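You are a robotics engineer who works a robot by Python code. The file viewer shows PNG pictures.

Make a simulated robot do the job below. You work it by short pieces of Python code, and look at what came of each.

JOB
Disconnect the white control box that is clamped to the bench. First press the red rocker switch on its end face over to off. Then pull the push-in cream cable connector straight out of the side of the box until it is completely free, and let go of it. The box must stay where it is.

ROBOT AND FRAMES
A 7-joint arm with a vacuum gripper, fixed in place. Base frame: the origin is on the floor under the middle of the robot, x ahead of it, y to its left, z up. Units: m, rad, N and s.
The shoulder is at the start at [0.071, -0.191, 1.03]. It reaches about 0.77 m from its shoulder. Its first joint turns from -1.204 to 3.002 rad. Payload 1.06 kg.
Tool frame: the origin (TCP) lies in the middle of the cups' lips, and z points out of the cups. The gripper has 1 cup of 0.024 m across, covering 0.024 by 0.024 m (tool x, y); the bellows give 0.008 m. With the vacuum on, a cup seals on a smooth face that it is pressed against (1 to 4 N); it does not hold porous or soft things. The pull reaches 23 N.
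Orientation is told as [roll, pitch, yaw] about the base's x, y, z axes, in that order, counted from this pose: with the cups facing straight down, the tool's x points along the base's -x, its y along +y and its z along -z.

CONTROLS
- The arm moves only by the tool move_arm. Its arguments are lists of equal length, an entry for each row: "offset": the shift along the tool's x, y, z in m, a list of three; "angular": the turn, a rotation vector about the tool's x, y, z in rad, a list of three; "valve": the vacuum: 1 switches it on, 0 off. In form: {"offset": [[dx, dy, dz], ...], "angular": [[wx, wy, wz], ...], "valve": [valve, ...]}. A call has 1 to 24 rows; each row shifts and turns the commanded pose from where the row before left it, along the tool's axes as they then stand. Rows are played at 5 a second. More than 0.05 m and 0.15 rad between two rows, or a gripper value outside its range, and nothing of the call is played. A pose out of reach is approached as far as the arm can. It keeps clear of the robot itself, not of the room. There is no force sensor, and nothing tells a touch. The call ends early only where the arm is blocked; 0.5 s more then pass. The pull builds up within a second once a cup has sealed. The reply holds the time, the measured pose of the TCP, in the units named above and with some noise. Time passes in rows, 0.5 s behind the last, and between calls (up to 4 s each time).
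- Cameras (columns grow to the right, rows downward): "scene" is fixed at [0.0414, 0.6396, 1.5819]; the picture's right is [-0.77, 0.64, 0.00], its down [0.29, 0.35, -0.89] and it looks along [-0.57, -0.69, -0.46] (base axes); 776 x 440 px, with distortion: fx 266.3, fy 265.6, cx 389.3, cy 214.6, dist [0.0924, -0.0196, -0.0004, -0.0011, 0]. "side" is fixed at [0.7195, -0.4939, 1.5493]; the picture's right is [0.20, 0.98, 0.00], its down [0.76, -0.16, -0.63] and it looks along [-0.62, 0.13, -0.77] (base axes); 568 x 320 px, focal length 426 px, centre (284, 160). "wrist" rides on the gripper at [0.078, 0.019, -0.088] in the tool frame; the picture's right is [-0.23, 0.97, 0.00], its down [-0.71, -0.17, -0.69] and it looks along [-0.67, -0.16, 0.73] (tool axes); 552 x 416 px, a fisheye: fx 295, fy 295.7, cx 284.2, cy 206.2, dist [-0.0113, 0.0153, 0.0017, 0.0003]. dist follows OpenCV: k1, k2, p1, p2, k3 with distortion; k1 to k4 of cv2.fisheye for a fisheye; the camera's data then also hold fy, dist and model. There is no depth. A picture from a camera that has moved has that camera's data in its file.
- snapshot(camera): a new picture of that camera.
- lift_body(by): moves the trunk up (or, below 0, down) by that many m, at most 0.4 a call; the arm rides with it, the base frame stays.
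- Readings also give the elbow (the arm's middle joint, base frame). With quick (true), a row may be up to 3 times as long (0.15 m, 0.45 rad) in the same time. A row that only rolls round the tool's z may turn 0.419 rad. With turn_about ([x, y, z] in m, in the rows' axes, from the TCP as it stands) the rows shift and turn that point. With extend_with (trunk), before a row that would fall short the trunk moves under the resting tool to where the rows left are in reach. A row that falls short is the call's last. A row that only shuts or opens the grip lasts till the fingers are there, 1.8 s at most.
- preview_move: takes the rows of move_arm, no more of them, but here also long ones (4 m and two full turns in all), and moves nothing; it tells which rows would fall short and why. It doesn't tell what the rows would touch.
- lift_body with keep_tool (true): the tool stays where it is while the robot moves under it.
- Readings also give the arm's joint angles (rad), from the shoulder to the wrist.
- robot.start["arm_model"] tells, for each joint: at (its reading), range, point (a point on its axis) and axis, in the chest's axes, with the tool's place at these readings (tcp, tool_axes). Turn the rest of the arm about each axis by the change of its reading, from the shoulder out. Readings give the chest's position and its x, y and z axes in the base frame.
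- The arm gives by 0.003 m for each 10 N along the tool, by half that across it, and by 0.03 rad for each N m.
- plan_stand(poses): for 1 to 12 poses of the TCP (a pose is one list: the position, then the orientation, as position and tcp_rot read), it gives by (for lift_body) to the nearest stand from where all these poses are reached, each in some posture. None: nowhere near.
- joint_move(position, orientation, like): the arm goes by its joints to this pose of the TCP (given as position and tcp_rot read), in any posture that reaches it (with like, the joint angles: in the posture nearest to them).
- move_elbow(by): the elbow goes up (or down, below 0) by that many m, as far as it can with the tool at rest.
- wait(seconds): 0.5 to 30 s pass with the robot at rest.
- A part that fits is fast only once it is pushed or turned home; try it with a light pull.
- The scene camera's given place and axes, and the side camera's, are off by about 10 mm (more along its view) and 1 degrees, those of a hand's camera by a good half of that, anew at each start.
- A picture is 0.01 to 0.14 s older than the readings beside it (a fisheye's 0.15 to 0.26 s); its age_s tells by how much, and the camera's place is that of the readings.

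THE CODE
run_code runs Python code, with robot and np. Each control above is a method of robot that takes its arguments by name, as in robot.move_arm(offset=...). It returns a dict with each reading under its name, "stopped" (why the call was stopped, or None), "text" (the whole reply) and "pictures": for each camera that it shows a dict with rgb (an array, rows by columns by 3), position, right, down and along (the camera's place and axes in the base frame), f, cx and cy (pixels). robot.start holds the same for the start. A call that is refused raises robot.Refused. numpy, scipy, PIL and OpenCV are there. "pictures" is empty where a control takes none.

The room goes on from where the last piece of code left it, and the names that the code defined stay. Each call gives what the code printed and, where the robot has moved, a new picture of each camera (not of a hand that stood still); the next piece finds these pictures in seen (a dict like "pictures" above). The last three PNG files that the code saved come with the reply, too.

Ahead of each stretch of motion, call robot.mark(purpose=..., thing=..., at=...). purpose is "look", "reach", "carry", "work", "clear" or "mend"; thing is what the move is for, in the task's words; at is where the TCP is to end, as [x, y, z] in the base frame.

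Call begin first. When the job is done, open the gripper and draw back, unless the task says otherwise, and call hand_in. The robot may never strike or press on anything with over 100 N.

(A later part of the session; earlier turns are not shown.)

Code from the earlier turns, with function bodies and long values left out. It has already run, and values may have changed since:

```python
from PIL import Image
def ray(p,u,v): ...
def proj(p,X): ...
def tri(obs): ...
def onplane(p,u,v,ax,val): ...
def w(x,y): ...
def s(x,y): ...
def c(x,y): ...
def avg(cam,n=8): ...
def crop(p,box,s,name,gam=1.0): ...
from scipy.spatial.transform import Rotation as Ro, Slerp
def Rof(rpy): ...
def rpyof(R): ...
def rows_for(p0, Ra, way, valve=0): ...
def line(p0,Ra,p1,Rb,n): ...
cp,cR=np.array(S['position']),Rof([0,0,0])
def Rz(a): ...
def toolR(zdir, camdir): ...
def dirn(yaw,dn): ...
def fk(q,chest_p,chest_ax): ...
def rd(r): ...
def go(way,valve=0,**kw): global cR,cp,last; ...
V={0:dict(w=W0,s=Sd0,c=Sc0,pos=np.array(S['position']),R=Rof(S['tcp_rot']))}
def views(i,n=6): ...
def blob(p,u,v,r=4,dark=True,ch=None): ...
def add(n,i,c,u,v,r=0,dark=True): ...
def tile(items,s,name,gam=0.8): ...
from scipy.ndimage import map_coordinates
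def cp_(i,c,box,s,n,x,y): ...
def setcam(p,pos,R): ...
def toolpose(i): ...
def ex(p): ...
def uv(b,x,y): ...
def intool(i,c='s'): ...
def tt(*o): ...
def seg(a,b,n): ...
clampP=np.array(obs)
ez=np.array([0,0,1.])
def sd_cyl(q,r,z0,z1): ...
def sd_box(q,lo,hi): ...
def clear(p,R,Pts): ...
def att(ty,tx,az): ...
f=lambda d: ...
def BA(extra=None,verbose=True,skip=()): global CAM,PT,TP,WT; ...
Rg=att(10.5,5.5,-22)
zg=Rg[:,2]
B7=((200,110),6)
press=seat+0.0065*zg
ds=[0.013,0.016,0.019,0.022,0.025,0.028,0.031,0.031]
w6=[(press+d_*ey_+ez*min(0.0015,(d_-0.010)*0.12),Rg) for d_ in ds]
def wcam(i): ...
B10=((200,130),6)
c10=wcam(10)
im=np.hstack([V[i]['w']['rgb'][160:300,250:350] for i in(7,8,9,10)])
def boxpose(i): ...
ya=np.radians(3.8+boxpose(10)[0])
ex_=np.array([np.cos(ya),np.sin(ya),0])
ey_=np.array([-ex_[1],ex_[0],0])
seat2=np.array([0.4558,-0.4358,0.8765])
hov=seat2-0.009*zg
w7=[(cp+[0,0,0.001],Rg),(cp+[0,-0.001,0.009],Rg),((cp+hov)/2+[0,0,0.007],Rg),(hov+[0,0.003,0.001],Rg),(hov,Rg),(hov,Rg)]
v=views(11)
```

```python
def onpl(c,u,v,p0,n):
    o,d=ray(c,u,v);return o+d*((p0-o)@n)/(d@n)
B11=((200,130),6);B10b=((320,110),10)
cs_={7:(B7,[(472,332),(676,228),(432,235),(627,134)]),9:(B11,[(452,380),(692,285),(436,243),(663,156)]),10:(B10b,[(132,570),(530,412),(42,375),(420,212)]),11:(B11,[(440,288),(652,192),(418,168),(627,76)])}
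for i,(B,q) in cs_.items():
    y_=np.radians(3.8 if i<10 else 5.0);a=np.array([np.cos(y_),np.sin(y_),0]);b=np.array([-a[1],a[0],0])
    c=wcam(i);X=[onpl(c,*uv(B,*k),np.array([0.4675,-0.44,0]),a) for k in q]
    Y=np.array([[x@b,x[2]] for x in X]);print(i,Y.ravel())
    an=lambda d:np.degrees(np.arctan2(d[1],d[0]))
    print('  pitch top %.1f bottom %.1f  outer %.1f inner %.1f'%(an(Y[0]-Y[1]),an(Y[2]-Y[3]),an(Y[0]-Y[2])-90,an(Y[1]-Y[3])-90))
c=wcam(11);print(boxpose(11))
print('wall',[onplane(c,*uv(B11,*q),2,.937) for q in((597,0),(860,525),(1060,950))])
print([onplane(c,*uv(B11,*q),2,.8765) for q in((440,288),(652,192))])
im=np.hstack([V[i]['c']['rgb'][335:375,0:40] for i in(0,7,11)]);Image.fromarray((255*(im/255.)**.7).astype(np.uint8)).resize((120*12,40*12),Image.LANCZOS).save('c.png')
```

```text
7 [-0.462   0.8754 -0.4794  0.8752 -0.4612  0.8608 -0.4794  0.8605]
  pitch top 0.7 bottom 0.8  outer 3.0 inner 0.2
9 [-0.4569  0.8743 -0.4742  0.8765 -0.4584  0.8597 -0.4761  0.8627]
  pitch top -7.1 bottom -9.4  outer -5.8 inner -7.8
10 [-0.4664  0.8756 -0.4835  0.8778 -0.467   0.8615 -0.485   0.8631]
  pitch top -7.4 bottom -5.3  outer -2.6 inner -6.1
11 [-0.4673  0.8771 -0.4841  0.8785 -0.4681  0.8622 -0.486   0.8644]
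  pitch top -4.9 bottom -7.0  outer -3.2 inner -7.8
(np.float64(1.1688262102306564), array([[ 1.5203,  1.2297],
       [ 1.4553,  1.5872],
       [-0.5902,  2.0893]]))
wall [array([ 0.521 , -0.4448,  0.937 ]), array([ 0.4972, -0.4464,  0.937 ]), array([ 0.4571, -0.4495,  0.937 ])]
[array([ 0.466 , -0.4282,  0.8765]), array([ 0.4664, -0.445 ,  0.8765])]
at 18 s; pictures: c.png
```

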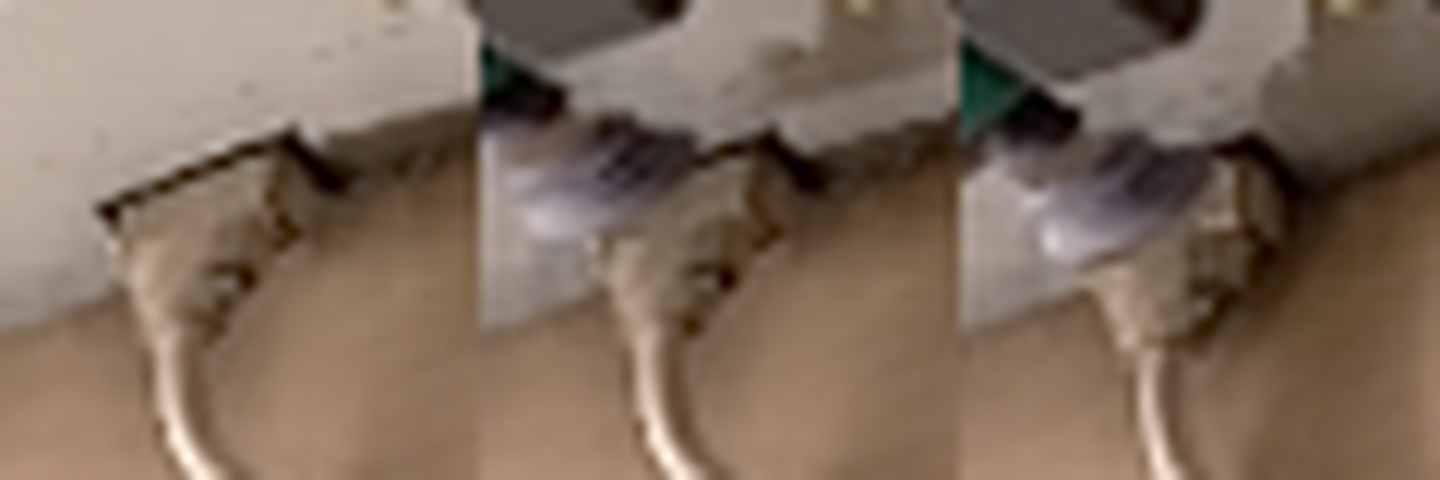

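```python
pr2=seat2+0.0045*zg
lev=np.array([seat2[0],seat2[1],0.8785])
w8=[(seat2-0.002*zg,Rg),(seat2+0.002*zg,Rg),(pr2,Rg)]+[(pr2,Rg)]*4+[(seat2,Rg),(lev+0.001*ey_,Rg),(lev+0.003*ey_,Rg),(lev+0.005*ey_,Rg),(lev+0.005*ey_,Rg)]
robot.mark(purpose='work',thing='cream cable connector',at=w8[-1][0].tolist())
go(w8,valve=1)
v=views(12)
crop(v['w'],(200,130,380,290),6,'a.png',0.9)
print(boxpose(12))
```

```text
time_s: 20.7
position: [0.4559, -0.4352, 0.8751]
tcp_rot: [0.197, -0.052, 2.99]
joint angles: [-0.202, 2.122, 0.407, 1.372, -1.269, 1.361, 0.23]
elbow: [0.2086, -0.4403, 1.1361]
joints allow a turn about the tool's z of: [2.967, -3.142]
trunk travel left (down, up): [-0.325, 0.167]
chest position: [0.0541, -0.0013, 1.0421]
chest axes: [[0.8539, 0.0006, -0.5204], [0.0, 1.0, 0.0012], [0.5204, -0.001, 0.8539]]
cmd [ 0.4554 -0.4308  0.8785] err [ 0.0005 -0.0044 -0.0034] [ 0.0015 -0.0022 -0.0007]
(np.float64(1.3533463477772016), array([[ 1.5563,  1.5568],
       [ 1.6191,  2.673 ],
       [-0.585 ,  2.6867]]))
at 21 s; pictures: scene, wrist, side, a.png
```

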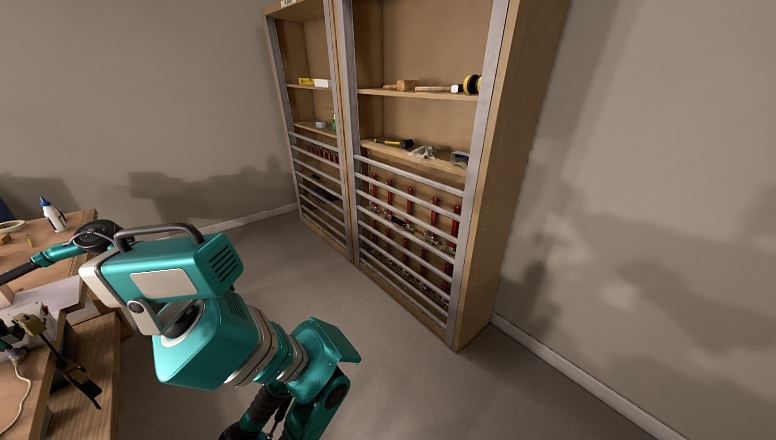

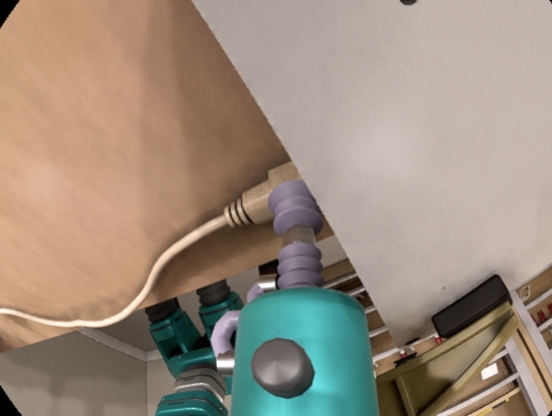

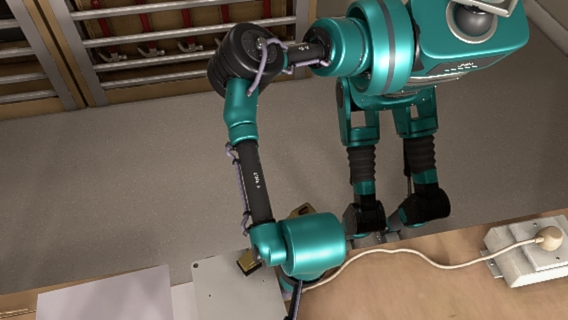

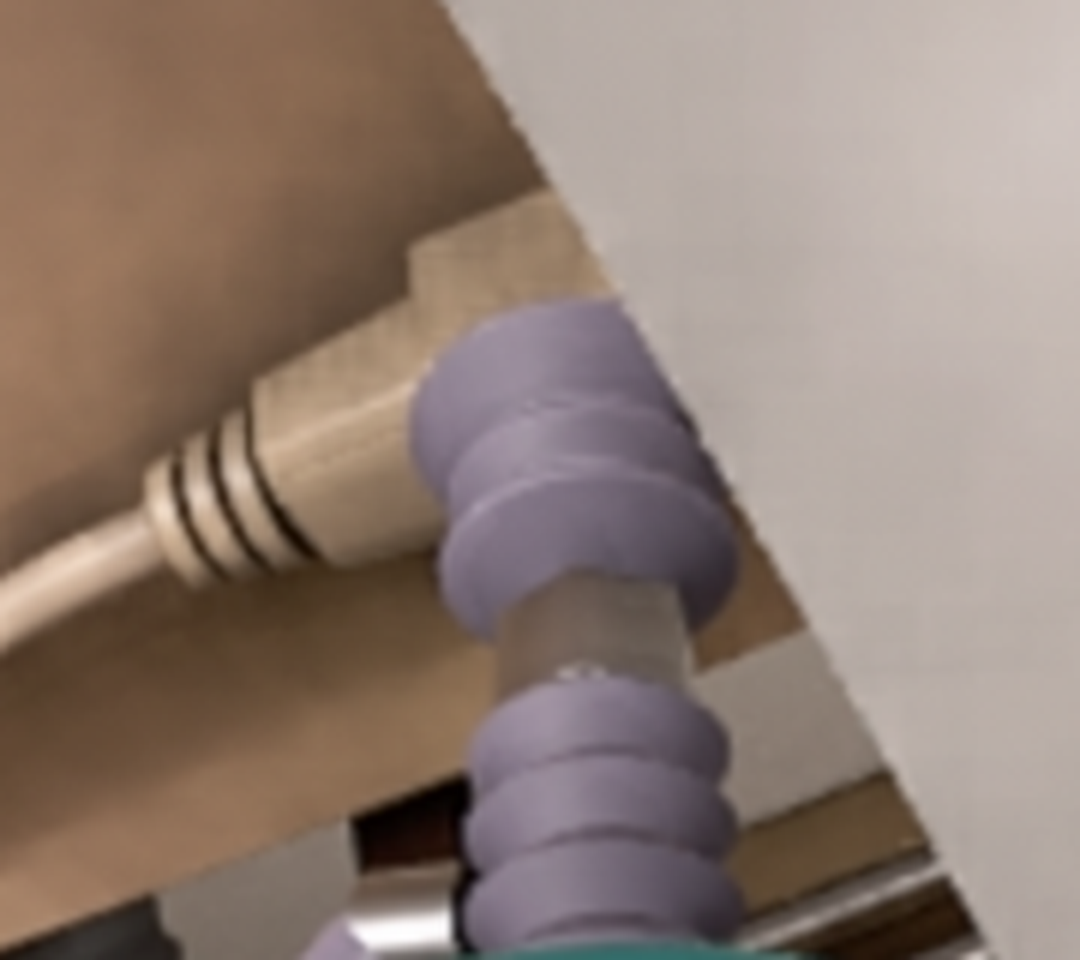

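```python
def edgefit(img,p0,p1,hw=5,n=25):
    a=img.astype(float);g=a[:,:,2]-0.6*a[:,:,0]
    p0,p1=np.array(p0,float),np.array(p1,float);t=(p1-p0)/np.linalg.norm(p1-p0);nn=np.array([t[1],-t[0]]);out=[]
    for s_ in np.linspace(0,1,n):
        c=p0+(p1-p0)*s_;rr=np.arange(-hw,hw,0.1)
        val=np.mean([map_coordinates(g,[c[1]+k*t[1]+rr*nn[1],c[0]+k*t[0]+rr*nn[0]],order=1) for k in(-1,0,1)],0)
        gr=np.abs(np.convolve(np.gradient(val),np.ones(11),'same'));out.append(c+nn*rr[np.argmax(gr)])
    return np.array(out)
for i in(0,7,10,11,12):
    E=edgefit(V[i]['s']['rgb'],(190.5,272),(196,317),4);X=np.array([onplane(CAM[0,'s'],*q,2,.937) for q in E]);k=np.polyfit(X[:,0]-0.457,X[:,1],1)
    print(i,'far wall',np.degrees(k[0]),k[1])
for i,pts in{8:((222,0),(293,130),(343,234),(393,338)),11:((226,0),(299.5,130),(343,217.5),(376,288)),12:((192,0),(273,130),(334,235),(365,289))}.items():
    X=np.array([onplane(wcam(i),*q,2,.937) for q in pts]);k=np.polyfit(X[:,0]-0.457,X[:,1],1);print(i,np.degrees(k[0]),k[1],wcam(i)['position'],X[:,:2].ravel())
im=np.hstack([V[i]['s']['rgb'][240:320,180:300] for i in(0,12)]);Image.fromarray(im).resize((240*6,80*6),Image.LANCZOS).save('b.png')
im=np.hstack([V[i]['c']['rgb'][295:375,0:60] for i in(0,11,12)]);Image.fromarray((255*(im/255.)**.7).astype(np.uint8)).resize((180*8,80*8),Image.LANCZOS).save('c.png')
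```

```text
0 far wall 3.22869452949473 -0.5726402707784091
7 far wall 3.39957910486228 -0.5726792933930398
10 far wall 4.360346926133128 -0.5708097781504164
11 far wall 4.291573975333825 -0.5707029066327738
12 far wall 4.319692703989058 -0.5698509813181581
8 3.6082246015840704 -0.45247314147335954 [ 0.5451 -0.4479  0.9658] [ 0.5438 -0.4472  0.5276 -0.4481  0.5062 -0.4491  0.4309 -0.4542]
11 4.129707169106598 -0.4493882454674311 [ 0.5456 -0.4435  0.9762] [ 0.5432 -0.4432  0.5209 -0.4448  0.497  -0.4464  0.457  -0.4494]
12 4.275013304716782 -0.447813297727836 [ 0.5444 -0.4444  0.9668] [ 0.5443 -0.4414  0.5273 -0.4426  0.5045 -0.4442  0.48   -0.4462]
at 21 s; pictures: b.png, c.png
```

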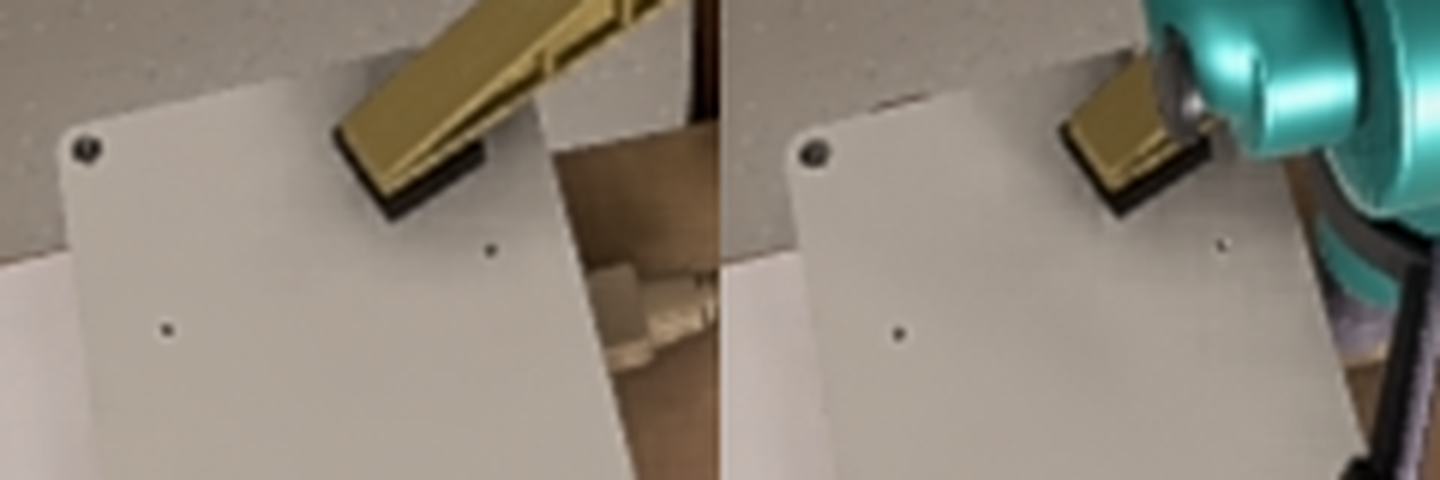

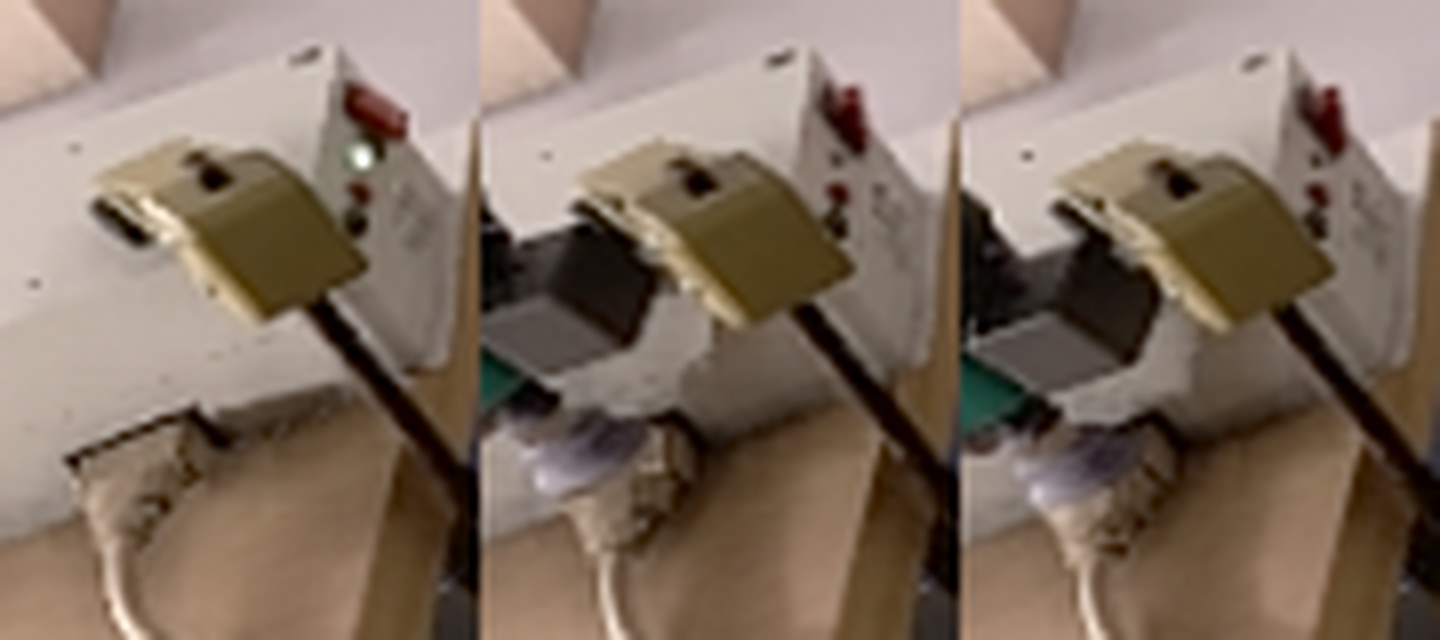

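```python
q0=cp.copy()
w9=[(q0+0.001*ez,Rg),(q0+0.002*ez+0.0005*ey_,Rg),(q0+0.003*ez+0.001*ey_,Rg),(q0+0.003*ez+0.001*ey_,Rg)]
robot.mark(purpose='work',thing='cream cable connector',at=w9[-1][0].tolist())
go(w9,valve=1)
v=views(13)
def cmp(ids,box=(215,140,345,260),s=6,name='a.png'):
    im=np.hstack([V[i]['w']['rgb'][box[1]:box[3],box[0]:box[2]] for i in ids]);Image.fromarray(im).resize((im.shape[1]*s,im.shape[0]*s),Image.LANCZOS).save(name)
cmp([12,13])
print(boxpose(13))
```

```text
time_s: 21.6
position: [0.4535, -0.4343, 0.8777]
tcp_rot: [0.198, -0.056, 2.99]
joint angles: [-0.199, 2.122, 0.407, 1.375, -1.267, 1.365, 0.234]
elbow: [0.2048, -0.4422, 1.1368]
joints allow a turn about the tool's z of: [2.967, -3.142]
trunk travel left (down, up): [-0.325, 0.167]
chest position: [0.054, -0.0014, 1.0421]
chest axes: [[0.8539, 0.0007, -0.5204], [0.0, 1.0, 0.0013], [0.5204, -0.0011, 0.8539]]
cmd [ 0.4553 -0.4298  0.8815] err [-0.0018 -0.0045 -0.0038] [ 0.0011  0.0019 -0.0006]
(np.float64(1.8414503689212833), array([[ 2.3556,  2.5117],
       [ 2.1326,  3.9626],
       [-0.7943,  3.5491]]))
at 22 s; pictures: scene, wrist, side, a.png
```

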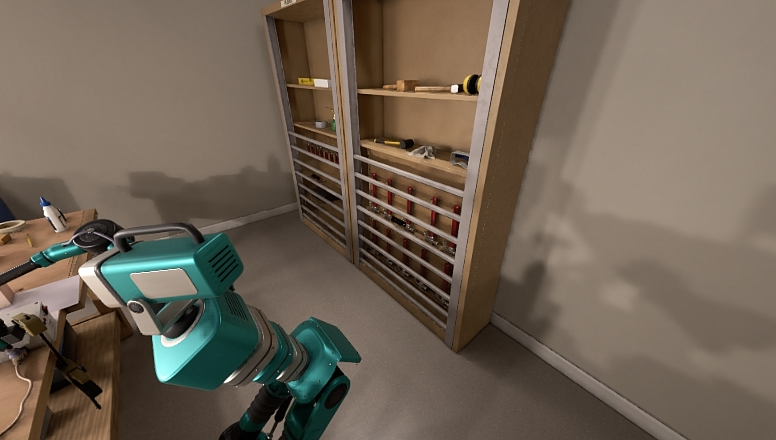

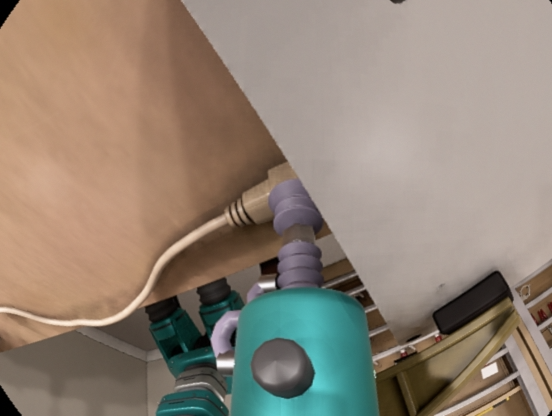

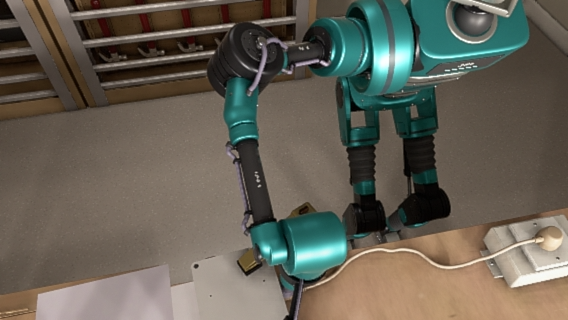

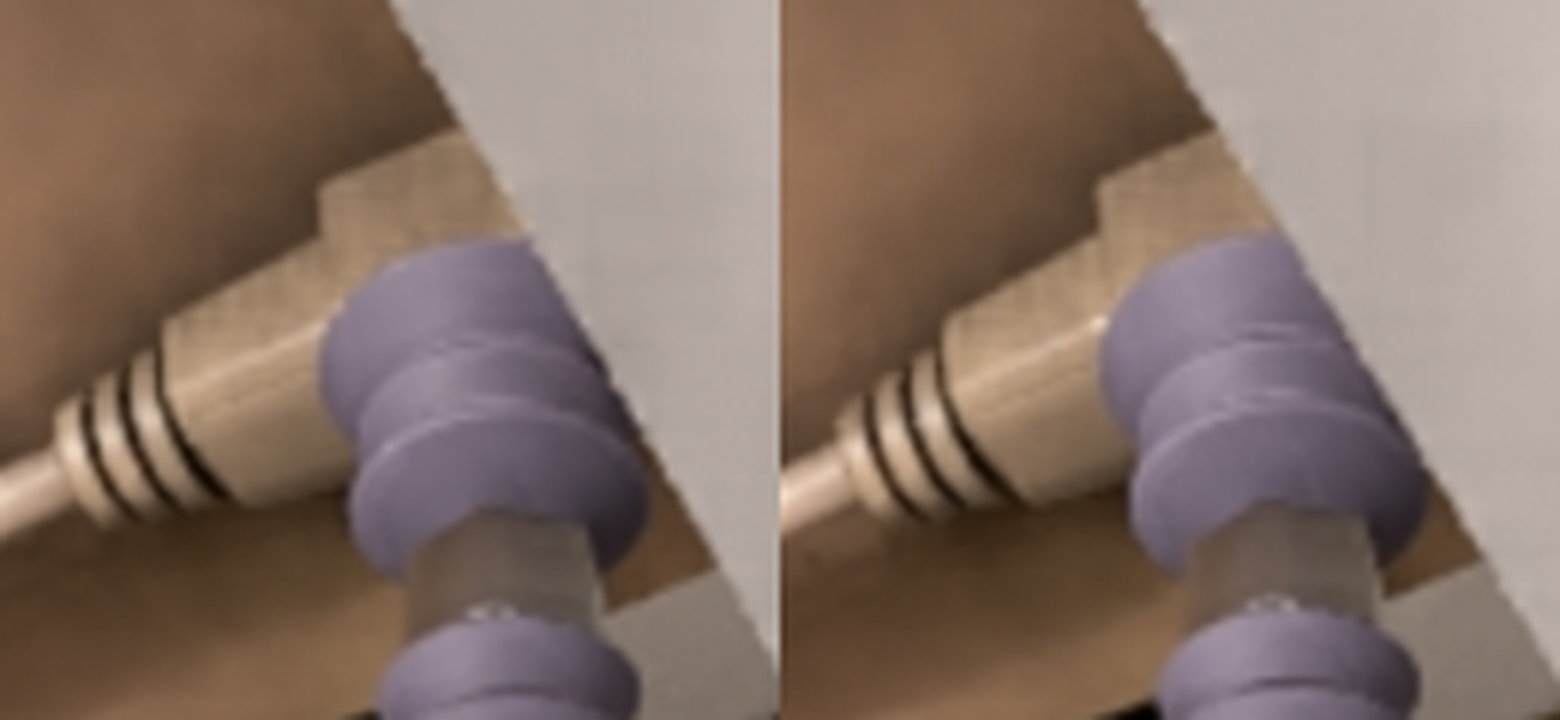

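```python
q0=cp.copy()
w10=[(q0-0.002*ey_,Rg),(q0-0.004*ey_,Rg),(q0-0.005*ey_,Rg),(q0-0.005*ey_,Rg)]
robot.mark(purpose='mend',thing='cream cable connector',at=w10[-1][0].tolist())
go(w10,valve=1)
v=views(14)
cmp([13,14])
print(boxpose(14))
```

```text
time_s: 22.5
position: [0.4552, -0.4335, 0.8781]
tcp_rot: [0.194, -0.056, 2.991]
joint angles: [-0.201, 2.122, 0.407, 1.367, -1.262, 1.368, 0.222]
elbow: [0.2037, -0.4426, 1.1353]
joints allow a turn about the tool's z of: [2.967, -3.142]
trunk travel left (down, up): [-0.325, 0.167]
chest position: [0.0549, -0.0001, 1.0427]
chest axes: [[0.8539, 0.0002, -0.5205], [0.0, 1.0, 0.0003], [0.5205, -0.0002, 0.8539]]
cmd [ 0.4557 -0.4348  0.8815] err [-0.0005  0.0013 -0.0034] [0.005  0.0013 0.0002]
(np.float64(1.9662720581487352), array([[ 2.541 ,  1.7312],
       [ 2.1264,  3.6259],
       [-0.6579,  3.4013]]))
at 23 s; pictures: scene, wrist, side, a.png
```

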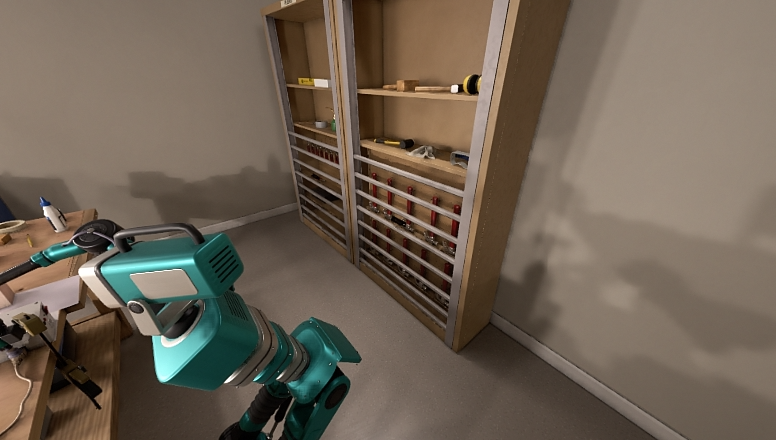

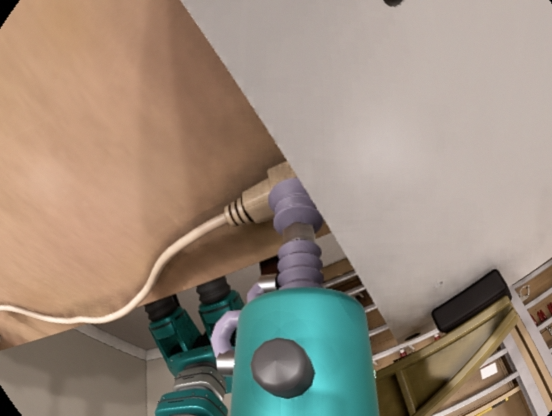

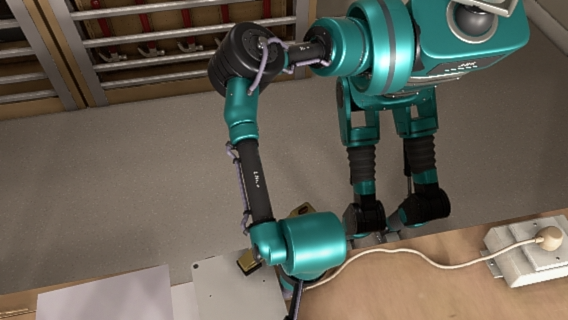

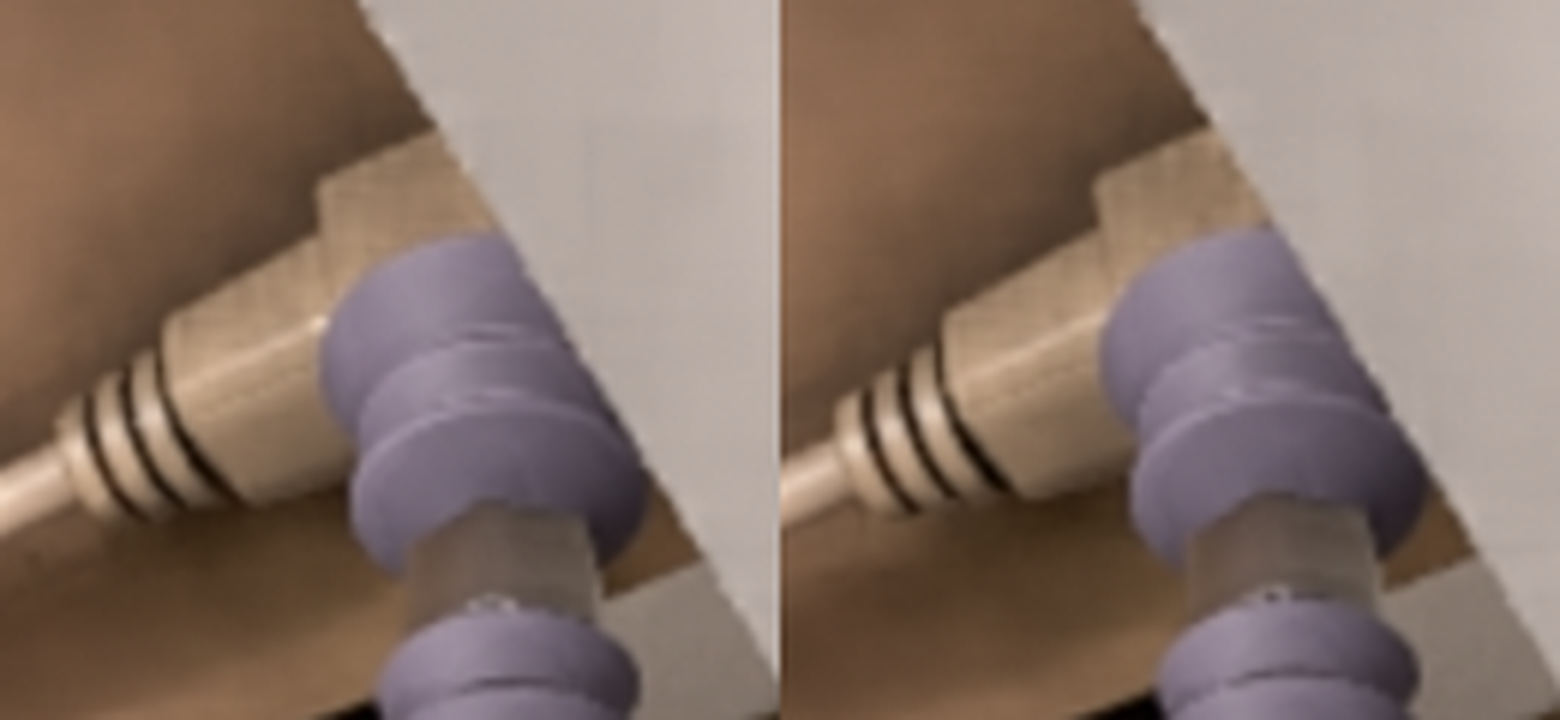

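```python
def edgefit2(img,p0,p1,hw=2.5,n=15):
    g=img.astype(float).mean(2)
    p0,p1=np.array(p0,float),np.array(p1,float);t=(p1-p0)/np.linalg.norm(p1-p0);nn=np.array([t[1],-t[0]]);out=[]
    for s_ in np.linspace(0.1,0.9,n):
        c=p0+(p1-p0)*s_;rr=np.arange(-hw,hw,0.05)
        val=np.mean([map_coordinates(g,[c[1]+k*t[1]+rr*nn[1],c[0]+k*t[0]+rr*nn[0]],order=3) for k in(-1,0,1)],0)
        gr=np.abs(np.gradient(val));out.append(c+nn*rr[np.argmax(gr)])
    return np.array(out)
Bc=((215,140),6)
E={7:(B7,(432,235),(627,134),(300,365),(440,275)),8:(B11,(425,243),(637,157),(262,385),(425,298)),9:(B11,(436,243),(663,156),(277,380),(438,298)),10:(B10,(748,105),(975,12),(580,248),(752,155)),11:(B11,(418,168),(627,76),(272,305),(422,220)),12:(B11,(408,245),(550,187),(255,380),(410,297)),13:(Bc,(318,183),(438,130),(165,320),(318,236)),14:(Bc,(313,178),(432,127),(163,315),(316,231))}
for i,(B,a0,a1,t0,t1) in E.items():
    y_=np.radians(3.8+(boxpose(i)[0] if i>7 else 0));a=np.array([np.cos(y_),np.sin(y_),0]);b=np.array([-a[1],a[0],0]);c=wcam(i);out=[]
    for (u0,u1),xx in(((a0,a1),0.4675),((t0,t1),0.463)):
        X=np.array([onpl(c,*q,np.array([xx,-0.44,0]),a) for q in edgefit2(V[i]['w']['rgb'],uv(B,*u0),uv(B,*u1))])
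        k=np.polyfit((X-[0.4675,-0.44,0])@b,X[:,2],1);out.append((round(np.degrees(k[0]),1),round(k[1],4)))
    print(i,[(float(x),float(y)) for x,y in out],toolpose(i)[0],V[i]['cp'])
cmp([7,8,11,14],box=(215,120,345,250),s=4)
crop(V[6]['w'],(240,100,285,150),20,'b.png',1.0)
```

```text
7 [(-0.6, 0.8603), (9.2, 0.8583)] [ 0.4585 -0.4341  0.893 ] [ 0.4579 -0.4349  0.8932]
8 [(-6.2, 0.8615), (3.1, 0.86)] [ 0.4566 -0.4383  0.8743] [ 0.4561 -0.4391  0.8711]
9 [(-9.4, 0.8616), (0.6, 0.8594)] [ 0.4556 -0.4334  0.8719] [ 0.4554 -0.4291  0.8711]
10 [(-7.2, 0.8626), (1.7, 0.8608)] [ 0.4549 -0.4083  0.8736] [ 0.454  -0.4082  0.8726]
11 [(-7.2, 0.8635), (2.7, 0.8612)] [ 0.4563 -0.4341  0.8855] [ 0.4565 -0.4341  0.8853]
12 [(-9.8, 0.8638), (1.0, 0.8613)] [ 0.4556 -0.435   0.8756] [ 0.4554 -0.4308  0.8785]
13 [(-8.0, 0.8648), (1.4, 0.8625)] [ 0.4551 -0.4347  0.877 ] [ 0.4553 -0.4298  0.8815]
14 [(-7.3, 0.8638), (1.6, 0.8615)] [ 0.456  -0.434   0.8778] [ 0.4557 -0.4348  0.8815]
at 23 s; pictures: b.png
```

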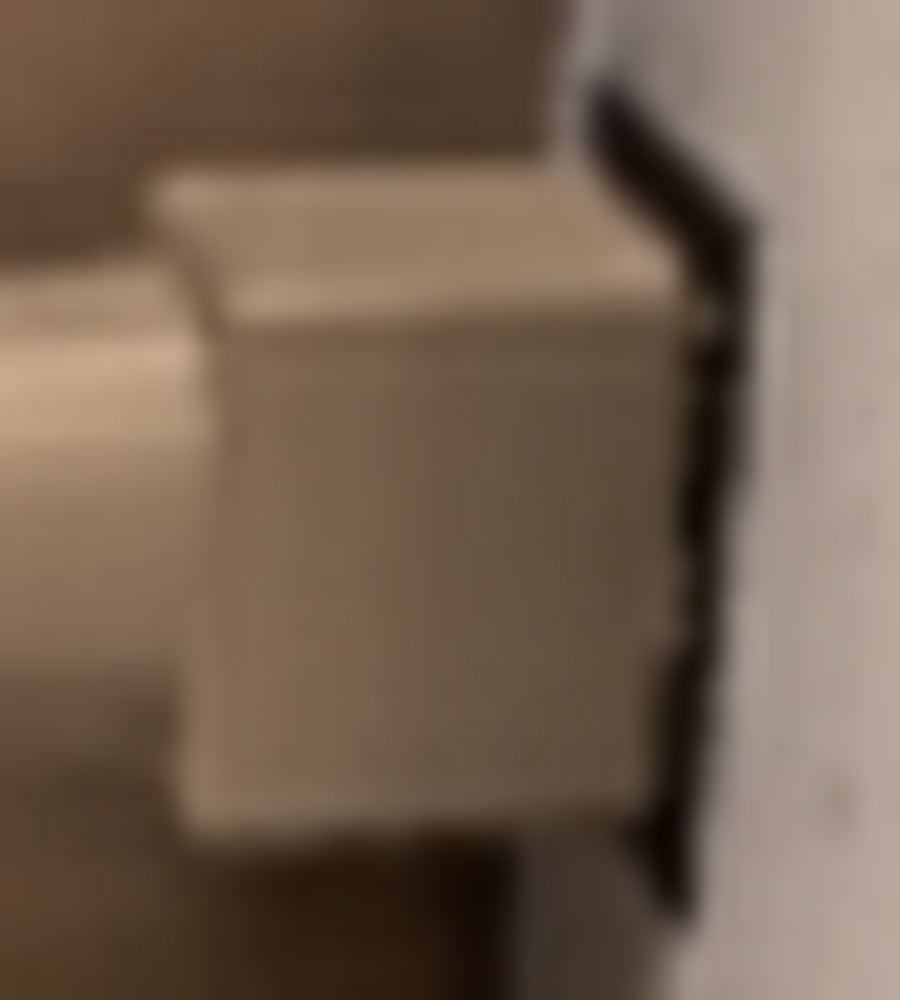

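```python
ya=np.radians(3.8+1.8);ex_=np.array([np.cos(ya),np.sin(ya),0]);ey_=np.array([-ex_[1],ex_[0],0])
wall0=np.array([0.4568,-0.4475,0.9375])
boxP=np.array([wall0+ex_*a-ey_*b-ez*c_ for a in np.arange(-0.055,0.125,0.002) for b,c_ in [(x,0) for x in np.arange(0,0.12,0.003)]+[(0,x) for x in np.arange(0,0.08,0.001)]])
clampP2=clampP+[0,0.0027,0]
def tiltby(R,dy,dx=0):
    # dy>0 stands the hand up from its lean away from the wall; dx>0 from its lean along the wall
    return Ro.from_rotvec(np.radians(dy)*ex_-np.radians(dx)*ey_).as_matrix()@R
g0=np.array([0.4558,-0.4340,0.8775])
for dy in(0,3,3.5,4):
    R=tiltby(Rg,dy);z_=-R[:,2];print(dy,np.degrees(np.arctan2(z_@ey_,z_[2])),np.degrees(np.arctan2(z_@ex_,z_[2])),f(clear(g0,R,boxP)),'|',f(clear(g0,R,clampP2)))
```

```text
0 10.327301413735226 5.82760990866554 cup:2 stem:5 body:5 valve:9 | valve:3
3 7.327301413735226 5.780726057595324 cup:2 stem:5 body:2 valve:6 | valve:2
3.5 6.827301413735225 5.774508603455305 cup:2 stem:5 body:1 valve:6 knob:12 | valve:2
4 6.327301413735227 5.768740341472857 cup:2 stem:5 body:1 valve:5 knob:11 | valve:1
at 23 s; pictures: none, as the robot has not moved
```

```python
q0=cp.copy();g0=np.array([0.4557,-0.4345,0.8785]);Rh=tiltby(Rg,3.5)
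w11=[((q0+g0)/2,tiltby(Rg,1.75)),(g0,Rh),(g0+0.002*ey_,Rh),(g0+0.0042*ey_,Rh),(g0+0.0042*ey_,Rh)]
robot.mark(purpose='work',thing='cream cable connector',at=w11[-1][0].tolist())
go(w11,valve=1)
v=views(15)
cmp([14,15])
print(boxpose(15))
```

```text
time_s: 23.6
position: [0.4563, -0.4343, 0.8786]
tcp_rot: [0.138, -0.065, 2.993]
joint angles: [-0.211, 2.105, 0.419, 1.344, -1.22, 1.374, 0.183]
elbow: [0.2009, -0.445, 1.1314]
joints allow a turn about the tool's z of: [3.142, -3.142]
trunk travel left (down, up): [-0.325, 0.167]
chest position: [0.0543, -0.001, 1.042]
chest axes: [[0.8541, 0.0004, -0.5201], [0.0001, 1.0, 0.0009], [0.5201, -0.0008, 0.8541]]
cmd [ 0.4553 -0.4303  0.8785] err [ 0.001  -0.004   0.0001] [ 0.0008 -0.0041 -0.0013]
(np.float64(2.0729847356994537), array([[ 2.4831,  2.4364],
       [ 2.2761,  4.0926],
       [-1.0162,  3.7178]]))
at 24 s; pictures: scene, wrist, side, a.png
```

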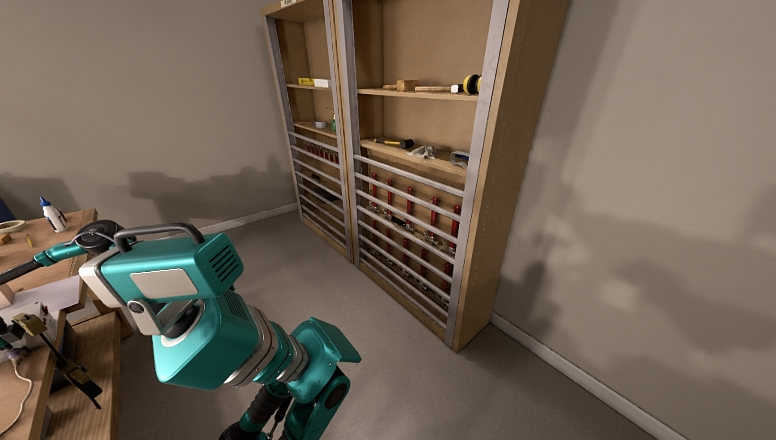

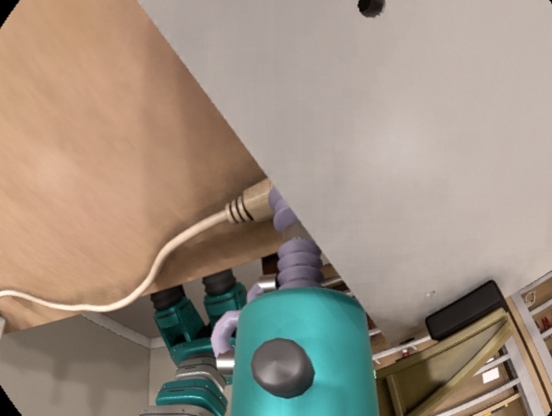

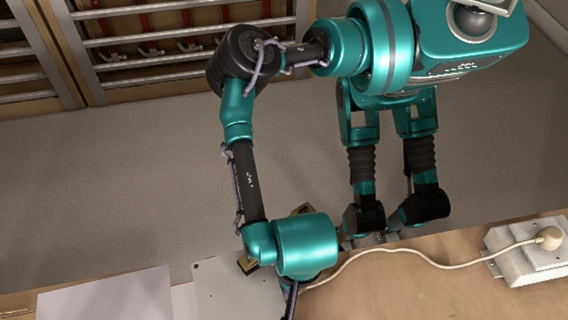

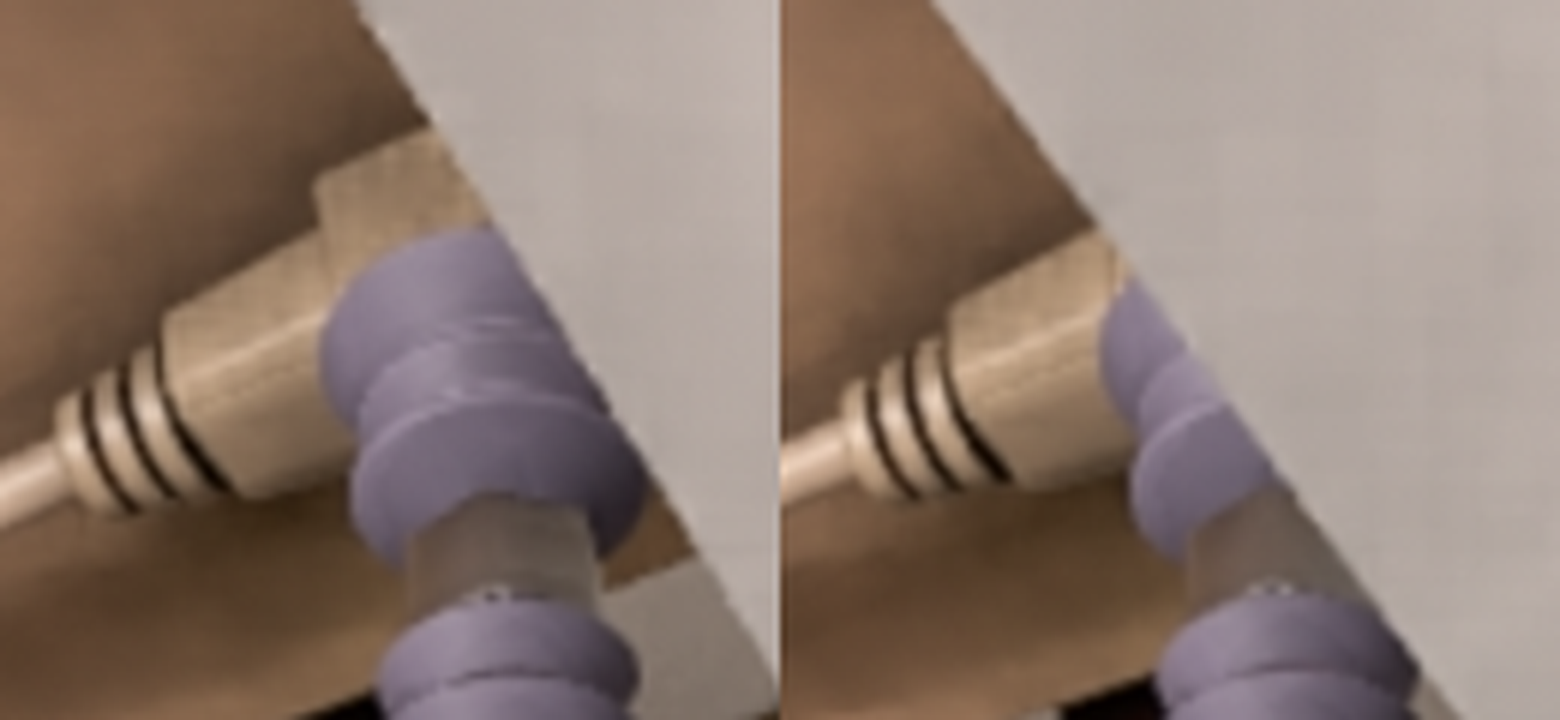

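```python
from PIL import ImageDraw
def overlay(i,name,box=(215,140,415,380),s=5,extra=[]):
    a=V[i]['w']['rgb'];im=Image.fromarray(a).crop(box).resize(((box[2]-box[0])*s,(box[3]-box[1])*s),Image.LANCZOS);d=ImageDraw.Draw(im)
    def dr(q,col):
        for u,v_ in q: x,y=(u+.5-box[0])*s,(v_+.5-box[1])*s;d.ellipse([x-1.5,y-1.5,x+1.5,y+1.5],fill=col)
    t=np.linspace(0,2*np.pi,60)
    for r,z,col in((0.0185,-0.056,'red'),(0.0185,-0.060,'yellow'),(0.012,0,'red')):
        dr(proj(WT,np.c_[r*np.cos(t),r*np.sin(t),0*t+z]),col)
    dr(proj(wcam(i),[wall0+ex_*k for k in np.arange(-0.055,0.08,0.003)]),'blue')
    im.save(name)
overlay(15,'a.png')
c=wcam(15);print(c['position'],toolpose(15)[0])
print([onplane(c,*q,2,.937) for q in((138,0),(240,140),(270,178),(322,252),(345,290))])
print(clear(toolpose(15)[0],toolpose(15)[1],boxP))
X=np.array([onpl(c,*q,np.array([0.463,-0.44,0]),ex_) for q in edgefit2(V[15]['w']['rgb'],uv(Bc,950-780,303),uv(Bc,1095-780,230))]);k=np.polyfit((X-[0.4675,-0.44,0])@ey_,X[:,2],1);print(np.degrees(k[0]),k[1])
im=np.hstack([V[i]['c']['rgb'][305:375,0:50] for i in(11,14,15)]);Image.fromarray((255*(im/255.)**.6).astype(np.uint8)).resize((150*10,70*10),Image.LANCZOS).save('c.png')
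```

```text
[ 0.5449 -0.4493  0.9683] [ 0.4557 -0.4342  0.8782]
[array([ 0.5476, -0.4395,  0.937 ]), array([ 0.5272, -0.4412,  0.937 ]), array([ 0.5198, -0.4421,  0.937 ]), array([ 0.4988, -0.4437,  0.937 ]), array([ 0.4799, -0.4445,  0.937 ])]
{'cup': np.float64(0.0014221226881348376), 'stem': np.float64(0.004412635990858294), 'body': np.float64(0.0010929385721061894), 'valve': np.float64(0.005549034585260367), 'hose': np.float64(0.01720393910761223), 'knob': np.float64(0.01201137145155516), 'flange': np.float64(0.039442812369777966), 'cam': np.float64(0.020762677810326417)}
2.038793121865706 0.8624790380498302
at 24 s; pictures: a.png, c.png
```

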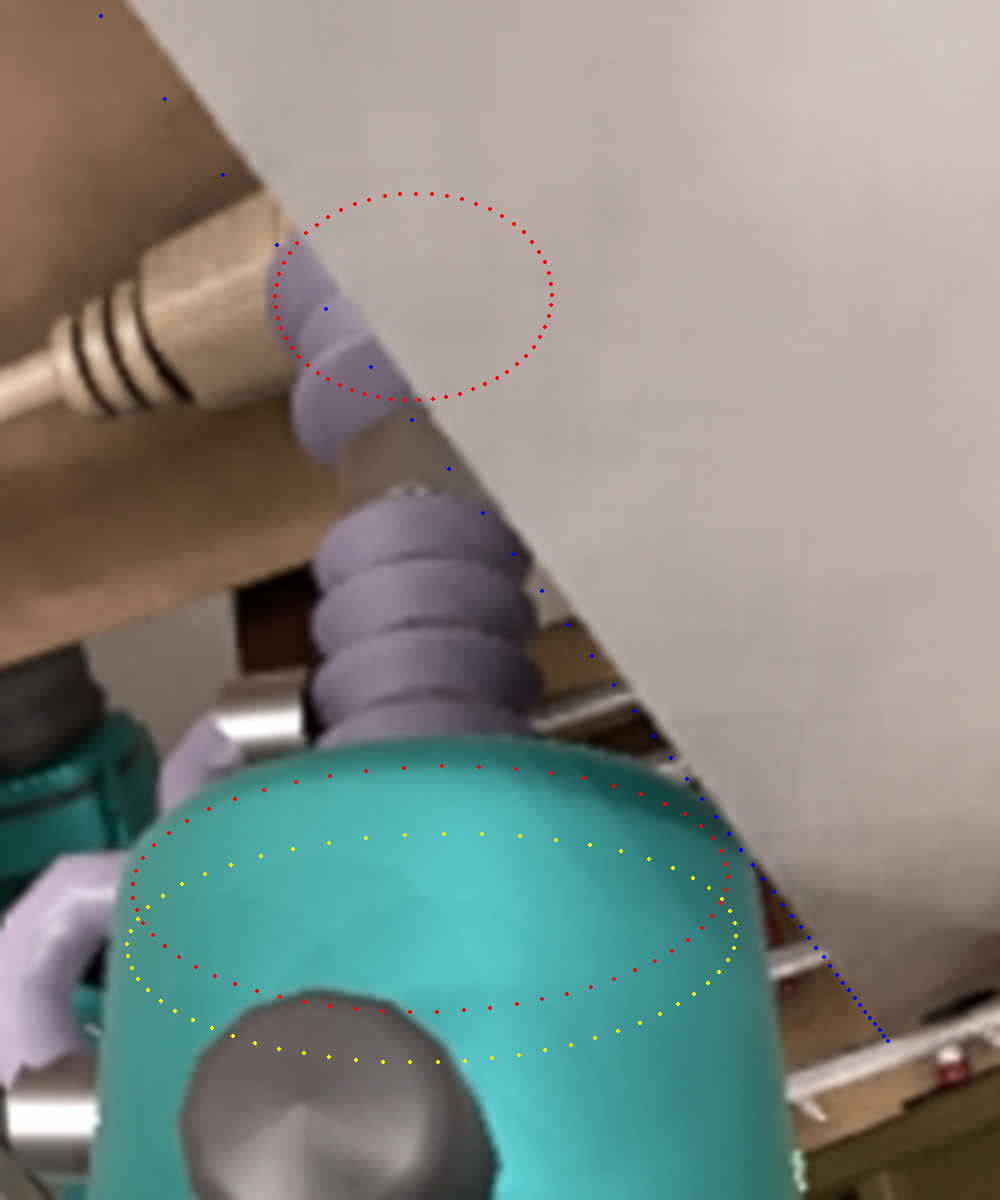

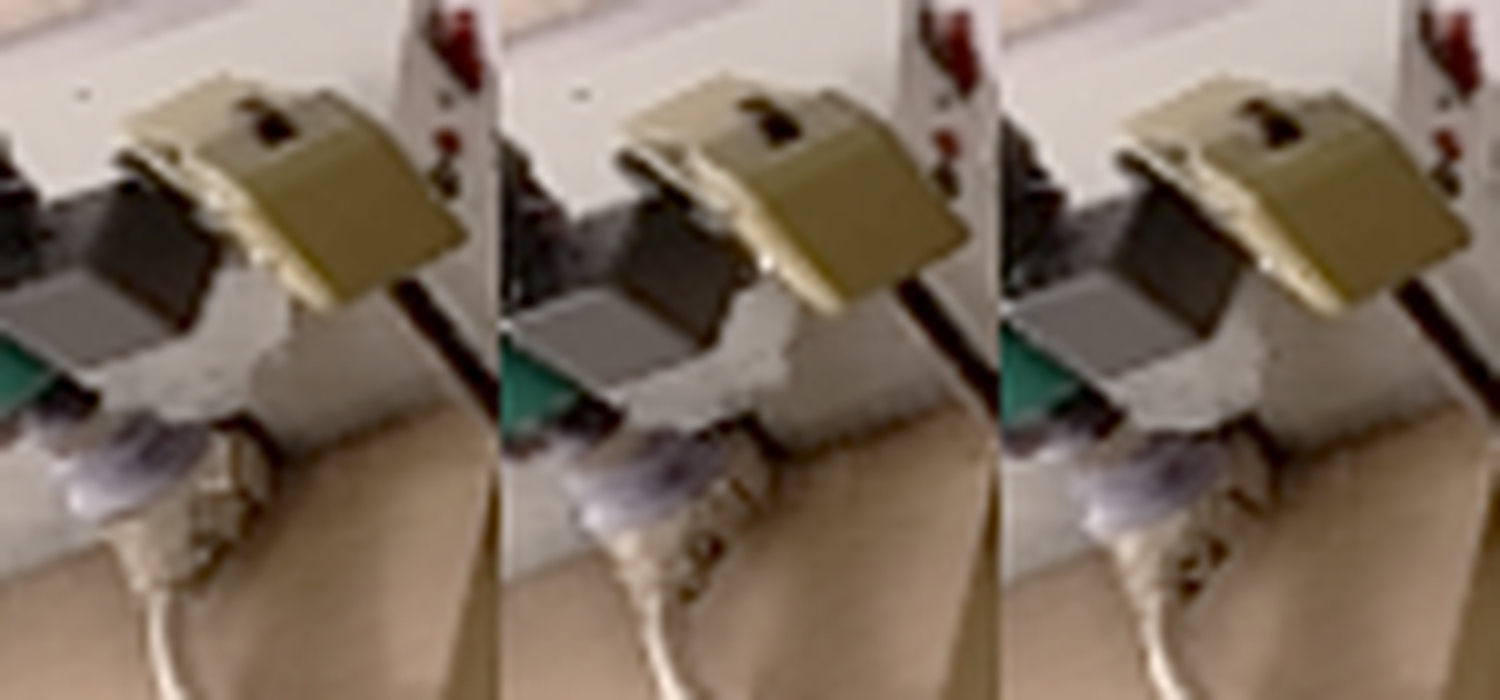

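```python
def clear(p,R,Pts):
    q=(Pts-p)@R
    return dict(cup=sd_cyl(q,.012,-.003,0).min(),stem=sd_cyl(q,.009,-.054,0).min(),body=sd_cyl(q,.0195,-.1,-.054).min(),valve=sd_box(q,[-.04,-.015,-.09],[0,.015,-.055]).min(),
      hose=min(sd_box(q,[-.009,-.03,-.085],[.004,0,-.055]).min(),sd_box(q,[-.009,-.019,-.06],[.004,0,-.041]).min()),hose2=sd_box(q,[-.003,0,-.125],[.003,.04,-.09]).min(),knob=sd_box(q,[0,-.006,-.082],[.031,.006,-.07]).min(),
      flange=min(sd_cyl(q,.0315,-.2,-.097).min(),sd_cyl(q,.036,-.2,-.113).min()),cam=(np.linalg.norm(q-np.array([.092,.016,-.107]),axis=1)-.022).min())
seat3=np.array([0.4557,-0.4342,0.8772])+0.0038*ey_-0.0002*ex_
print(seat3,(seat3-wall0)@ey_)
for az in(-45,-55,-65):
    for ty in(9,3):
        R=att(ty,0,az);p=seat3+0.003*R[:,2]
        print(az,ty,f(clear(p,R,boxP)),'|',f(clear(p,R,clampP2)))
R=att(0,0,-55)
for d_ in(0.005,0.015,0.03,0.05): print(d_,f(clear(seat3+d_*ey_-0.003*ez,R,boxP)),'|',f(clear(seat3+d_*ey_-0.003*ez,R,clampP2)))
# wrist housing against the clamp head
wr=seat3+0.183*ez;print(wr,np.linalg.norm(clampP2-wr,axis=1).min())
```

```text
[ 0.4551 -0.4304  0.8772] 0.017143865609493495
-45 9 cup:5 stem:8 body:6 knob:11 | valve:5 hose2:5 flange:6
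-45 3 cup:5 stem:8 body:0 valve:8 knob:8 | valve:2 hose2:2 flange:5
-55 9 cup:5 stem:8 body:6 knob:10 | valve:9 hose2:2 flange:6
-55 3 cup:5 stem:8 body:0 valve:10 knob:8 | valve:7 hose2:-0 flange:5
-65 9 cup:5 stem:8 body:6 knob:10 | hose2:1 flange:6
-65 3 cup:5 stem:8 body:0 valve:12 knob:8 | hose2:-2 flange:5
0.005 cup:10 body:3 valve:12 knob:7 | valve:7 hose2:-0 flange:6
0.015 knob:9 | valve:11 hose2:3 flange:6
0.03  | hose2:8 flange:9
0.05  | 
[ 0.4551 -0.4304  1.0602] 0.08627483103702936
at 24 s; pictures: none, as the robot has not moved
```

```python
R9=att(9,0.5,-47);R3=att(3,0.5,-47);z9=R9[:,2]
here=np.array([0.4557,-0.4338,0.8785]);Ru=tiltby(Rg,2)
sl=Slerp([0,1],Ro.from_matrix([Ru,R9]))
seat3[2]=0.8762
h3=seat3-0.007*z9;pr3=seat3+0.0042*z9
w12=[(here,Ru),(here,Ru),(here+[0,0.002,0.005],sl(0.1).as_matrix()),(h3+[0,0,0.002],sl(0.4).as_matrix()),(h3+[0,0,0.001],sl(0.7).as_matrix()),(h3,R9),(seat3-0.002*z9,R9),(seat3+0.002*z9,R9),(pr3,R9)]+[(pr3,R9)]*4
val=[0]*6+[1]*7
lv=np.array([seat3[0],seat3[1],0.8805])
w12+=[(seat3,att(7,0.5,-47)),((seat3+lv)/2,att(5,0.5,-47)),(lv,R3),(lv,R3)];val+=[1]*4
for p,R in w12[:9]: print(f(clear(p,R,boxP)),'|',f(clear(p,R,clampP2)))
robot.mark(purpose='mend',thing='cream cable connector',at=lv.tolist())
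go(w12,valve=val)
v=views(16)
print(boxpose(16))
im=np.hstack([V[i]['c']['rgb'][305:400,0:50] for i in(0,15,16)]);Image.fromarray((255*(im/255.)**.6).astype(np.uint8)).resize((150*9,95*9),Image.LANCZOS).save('c.png')
crop(v['w'],(120,130,400,380),4,'a.png',0.9)
```

```text
cup:2 stem:5 body:2 valve:7 | valve:2
cup:2 stem:5 body:2 valve:7 | valve:2
cup:4 stem:7 body:5 valve:10 | valve:2
cup:6 stem:9 body:8 | valve:3
cup:6 stem:9 body:8 | valve:4
cup:6 stem:9 body:8 | valve:6 hose2:7 flange:10
cup:6 stem:9 body:7 | valve:6 hose2:6 flange:9
cup:5 stem:8 body:6 knob:10 | valve:6 hose2:5 flange:7
cup:5 stem:8 body:6 knob:8 | valve:6 hose2:5 flange:7
time_s: 27.1
position: [0.4561, -0.4305, 0.8784]
tcp_rot: [0.048, 0.029, 2.564]
joint angles: [-0.145, 2.047, 0.377, 1.388, -1.192, 1.3, 0.599]
elbow: [0.184, -0.4555, 1.1293]
joints allow a turn about the tool's z of: [2.793, -3.491]
trunk travel left (down, up): [-0.325, 0.167]
chest position: [0.0539, 0.001, 1.042]
chest axes: [[0.8538, 0.0001, -0.5206], [0.0, 1.0, 0.0002], [0.5206, -0.0002, 0.8538]]
cmd [ 0.4551 -0.4304  0.8805] err [ 0.001  -0.0001 -0.0021] [-0.0031 -0.0015  0.0024]
(np.float64(1.999482770155718), array([[ 2.7569,  1.9856],
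       [ 2.2302,  3.3923],
       [-0.7358,  3.515 ]]))
at 27 s; pictures: scene, wrist, side, c.png, a.png
```

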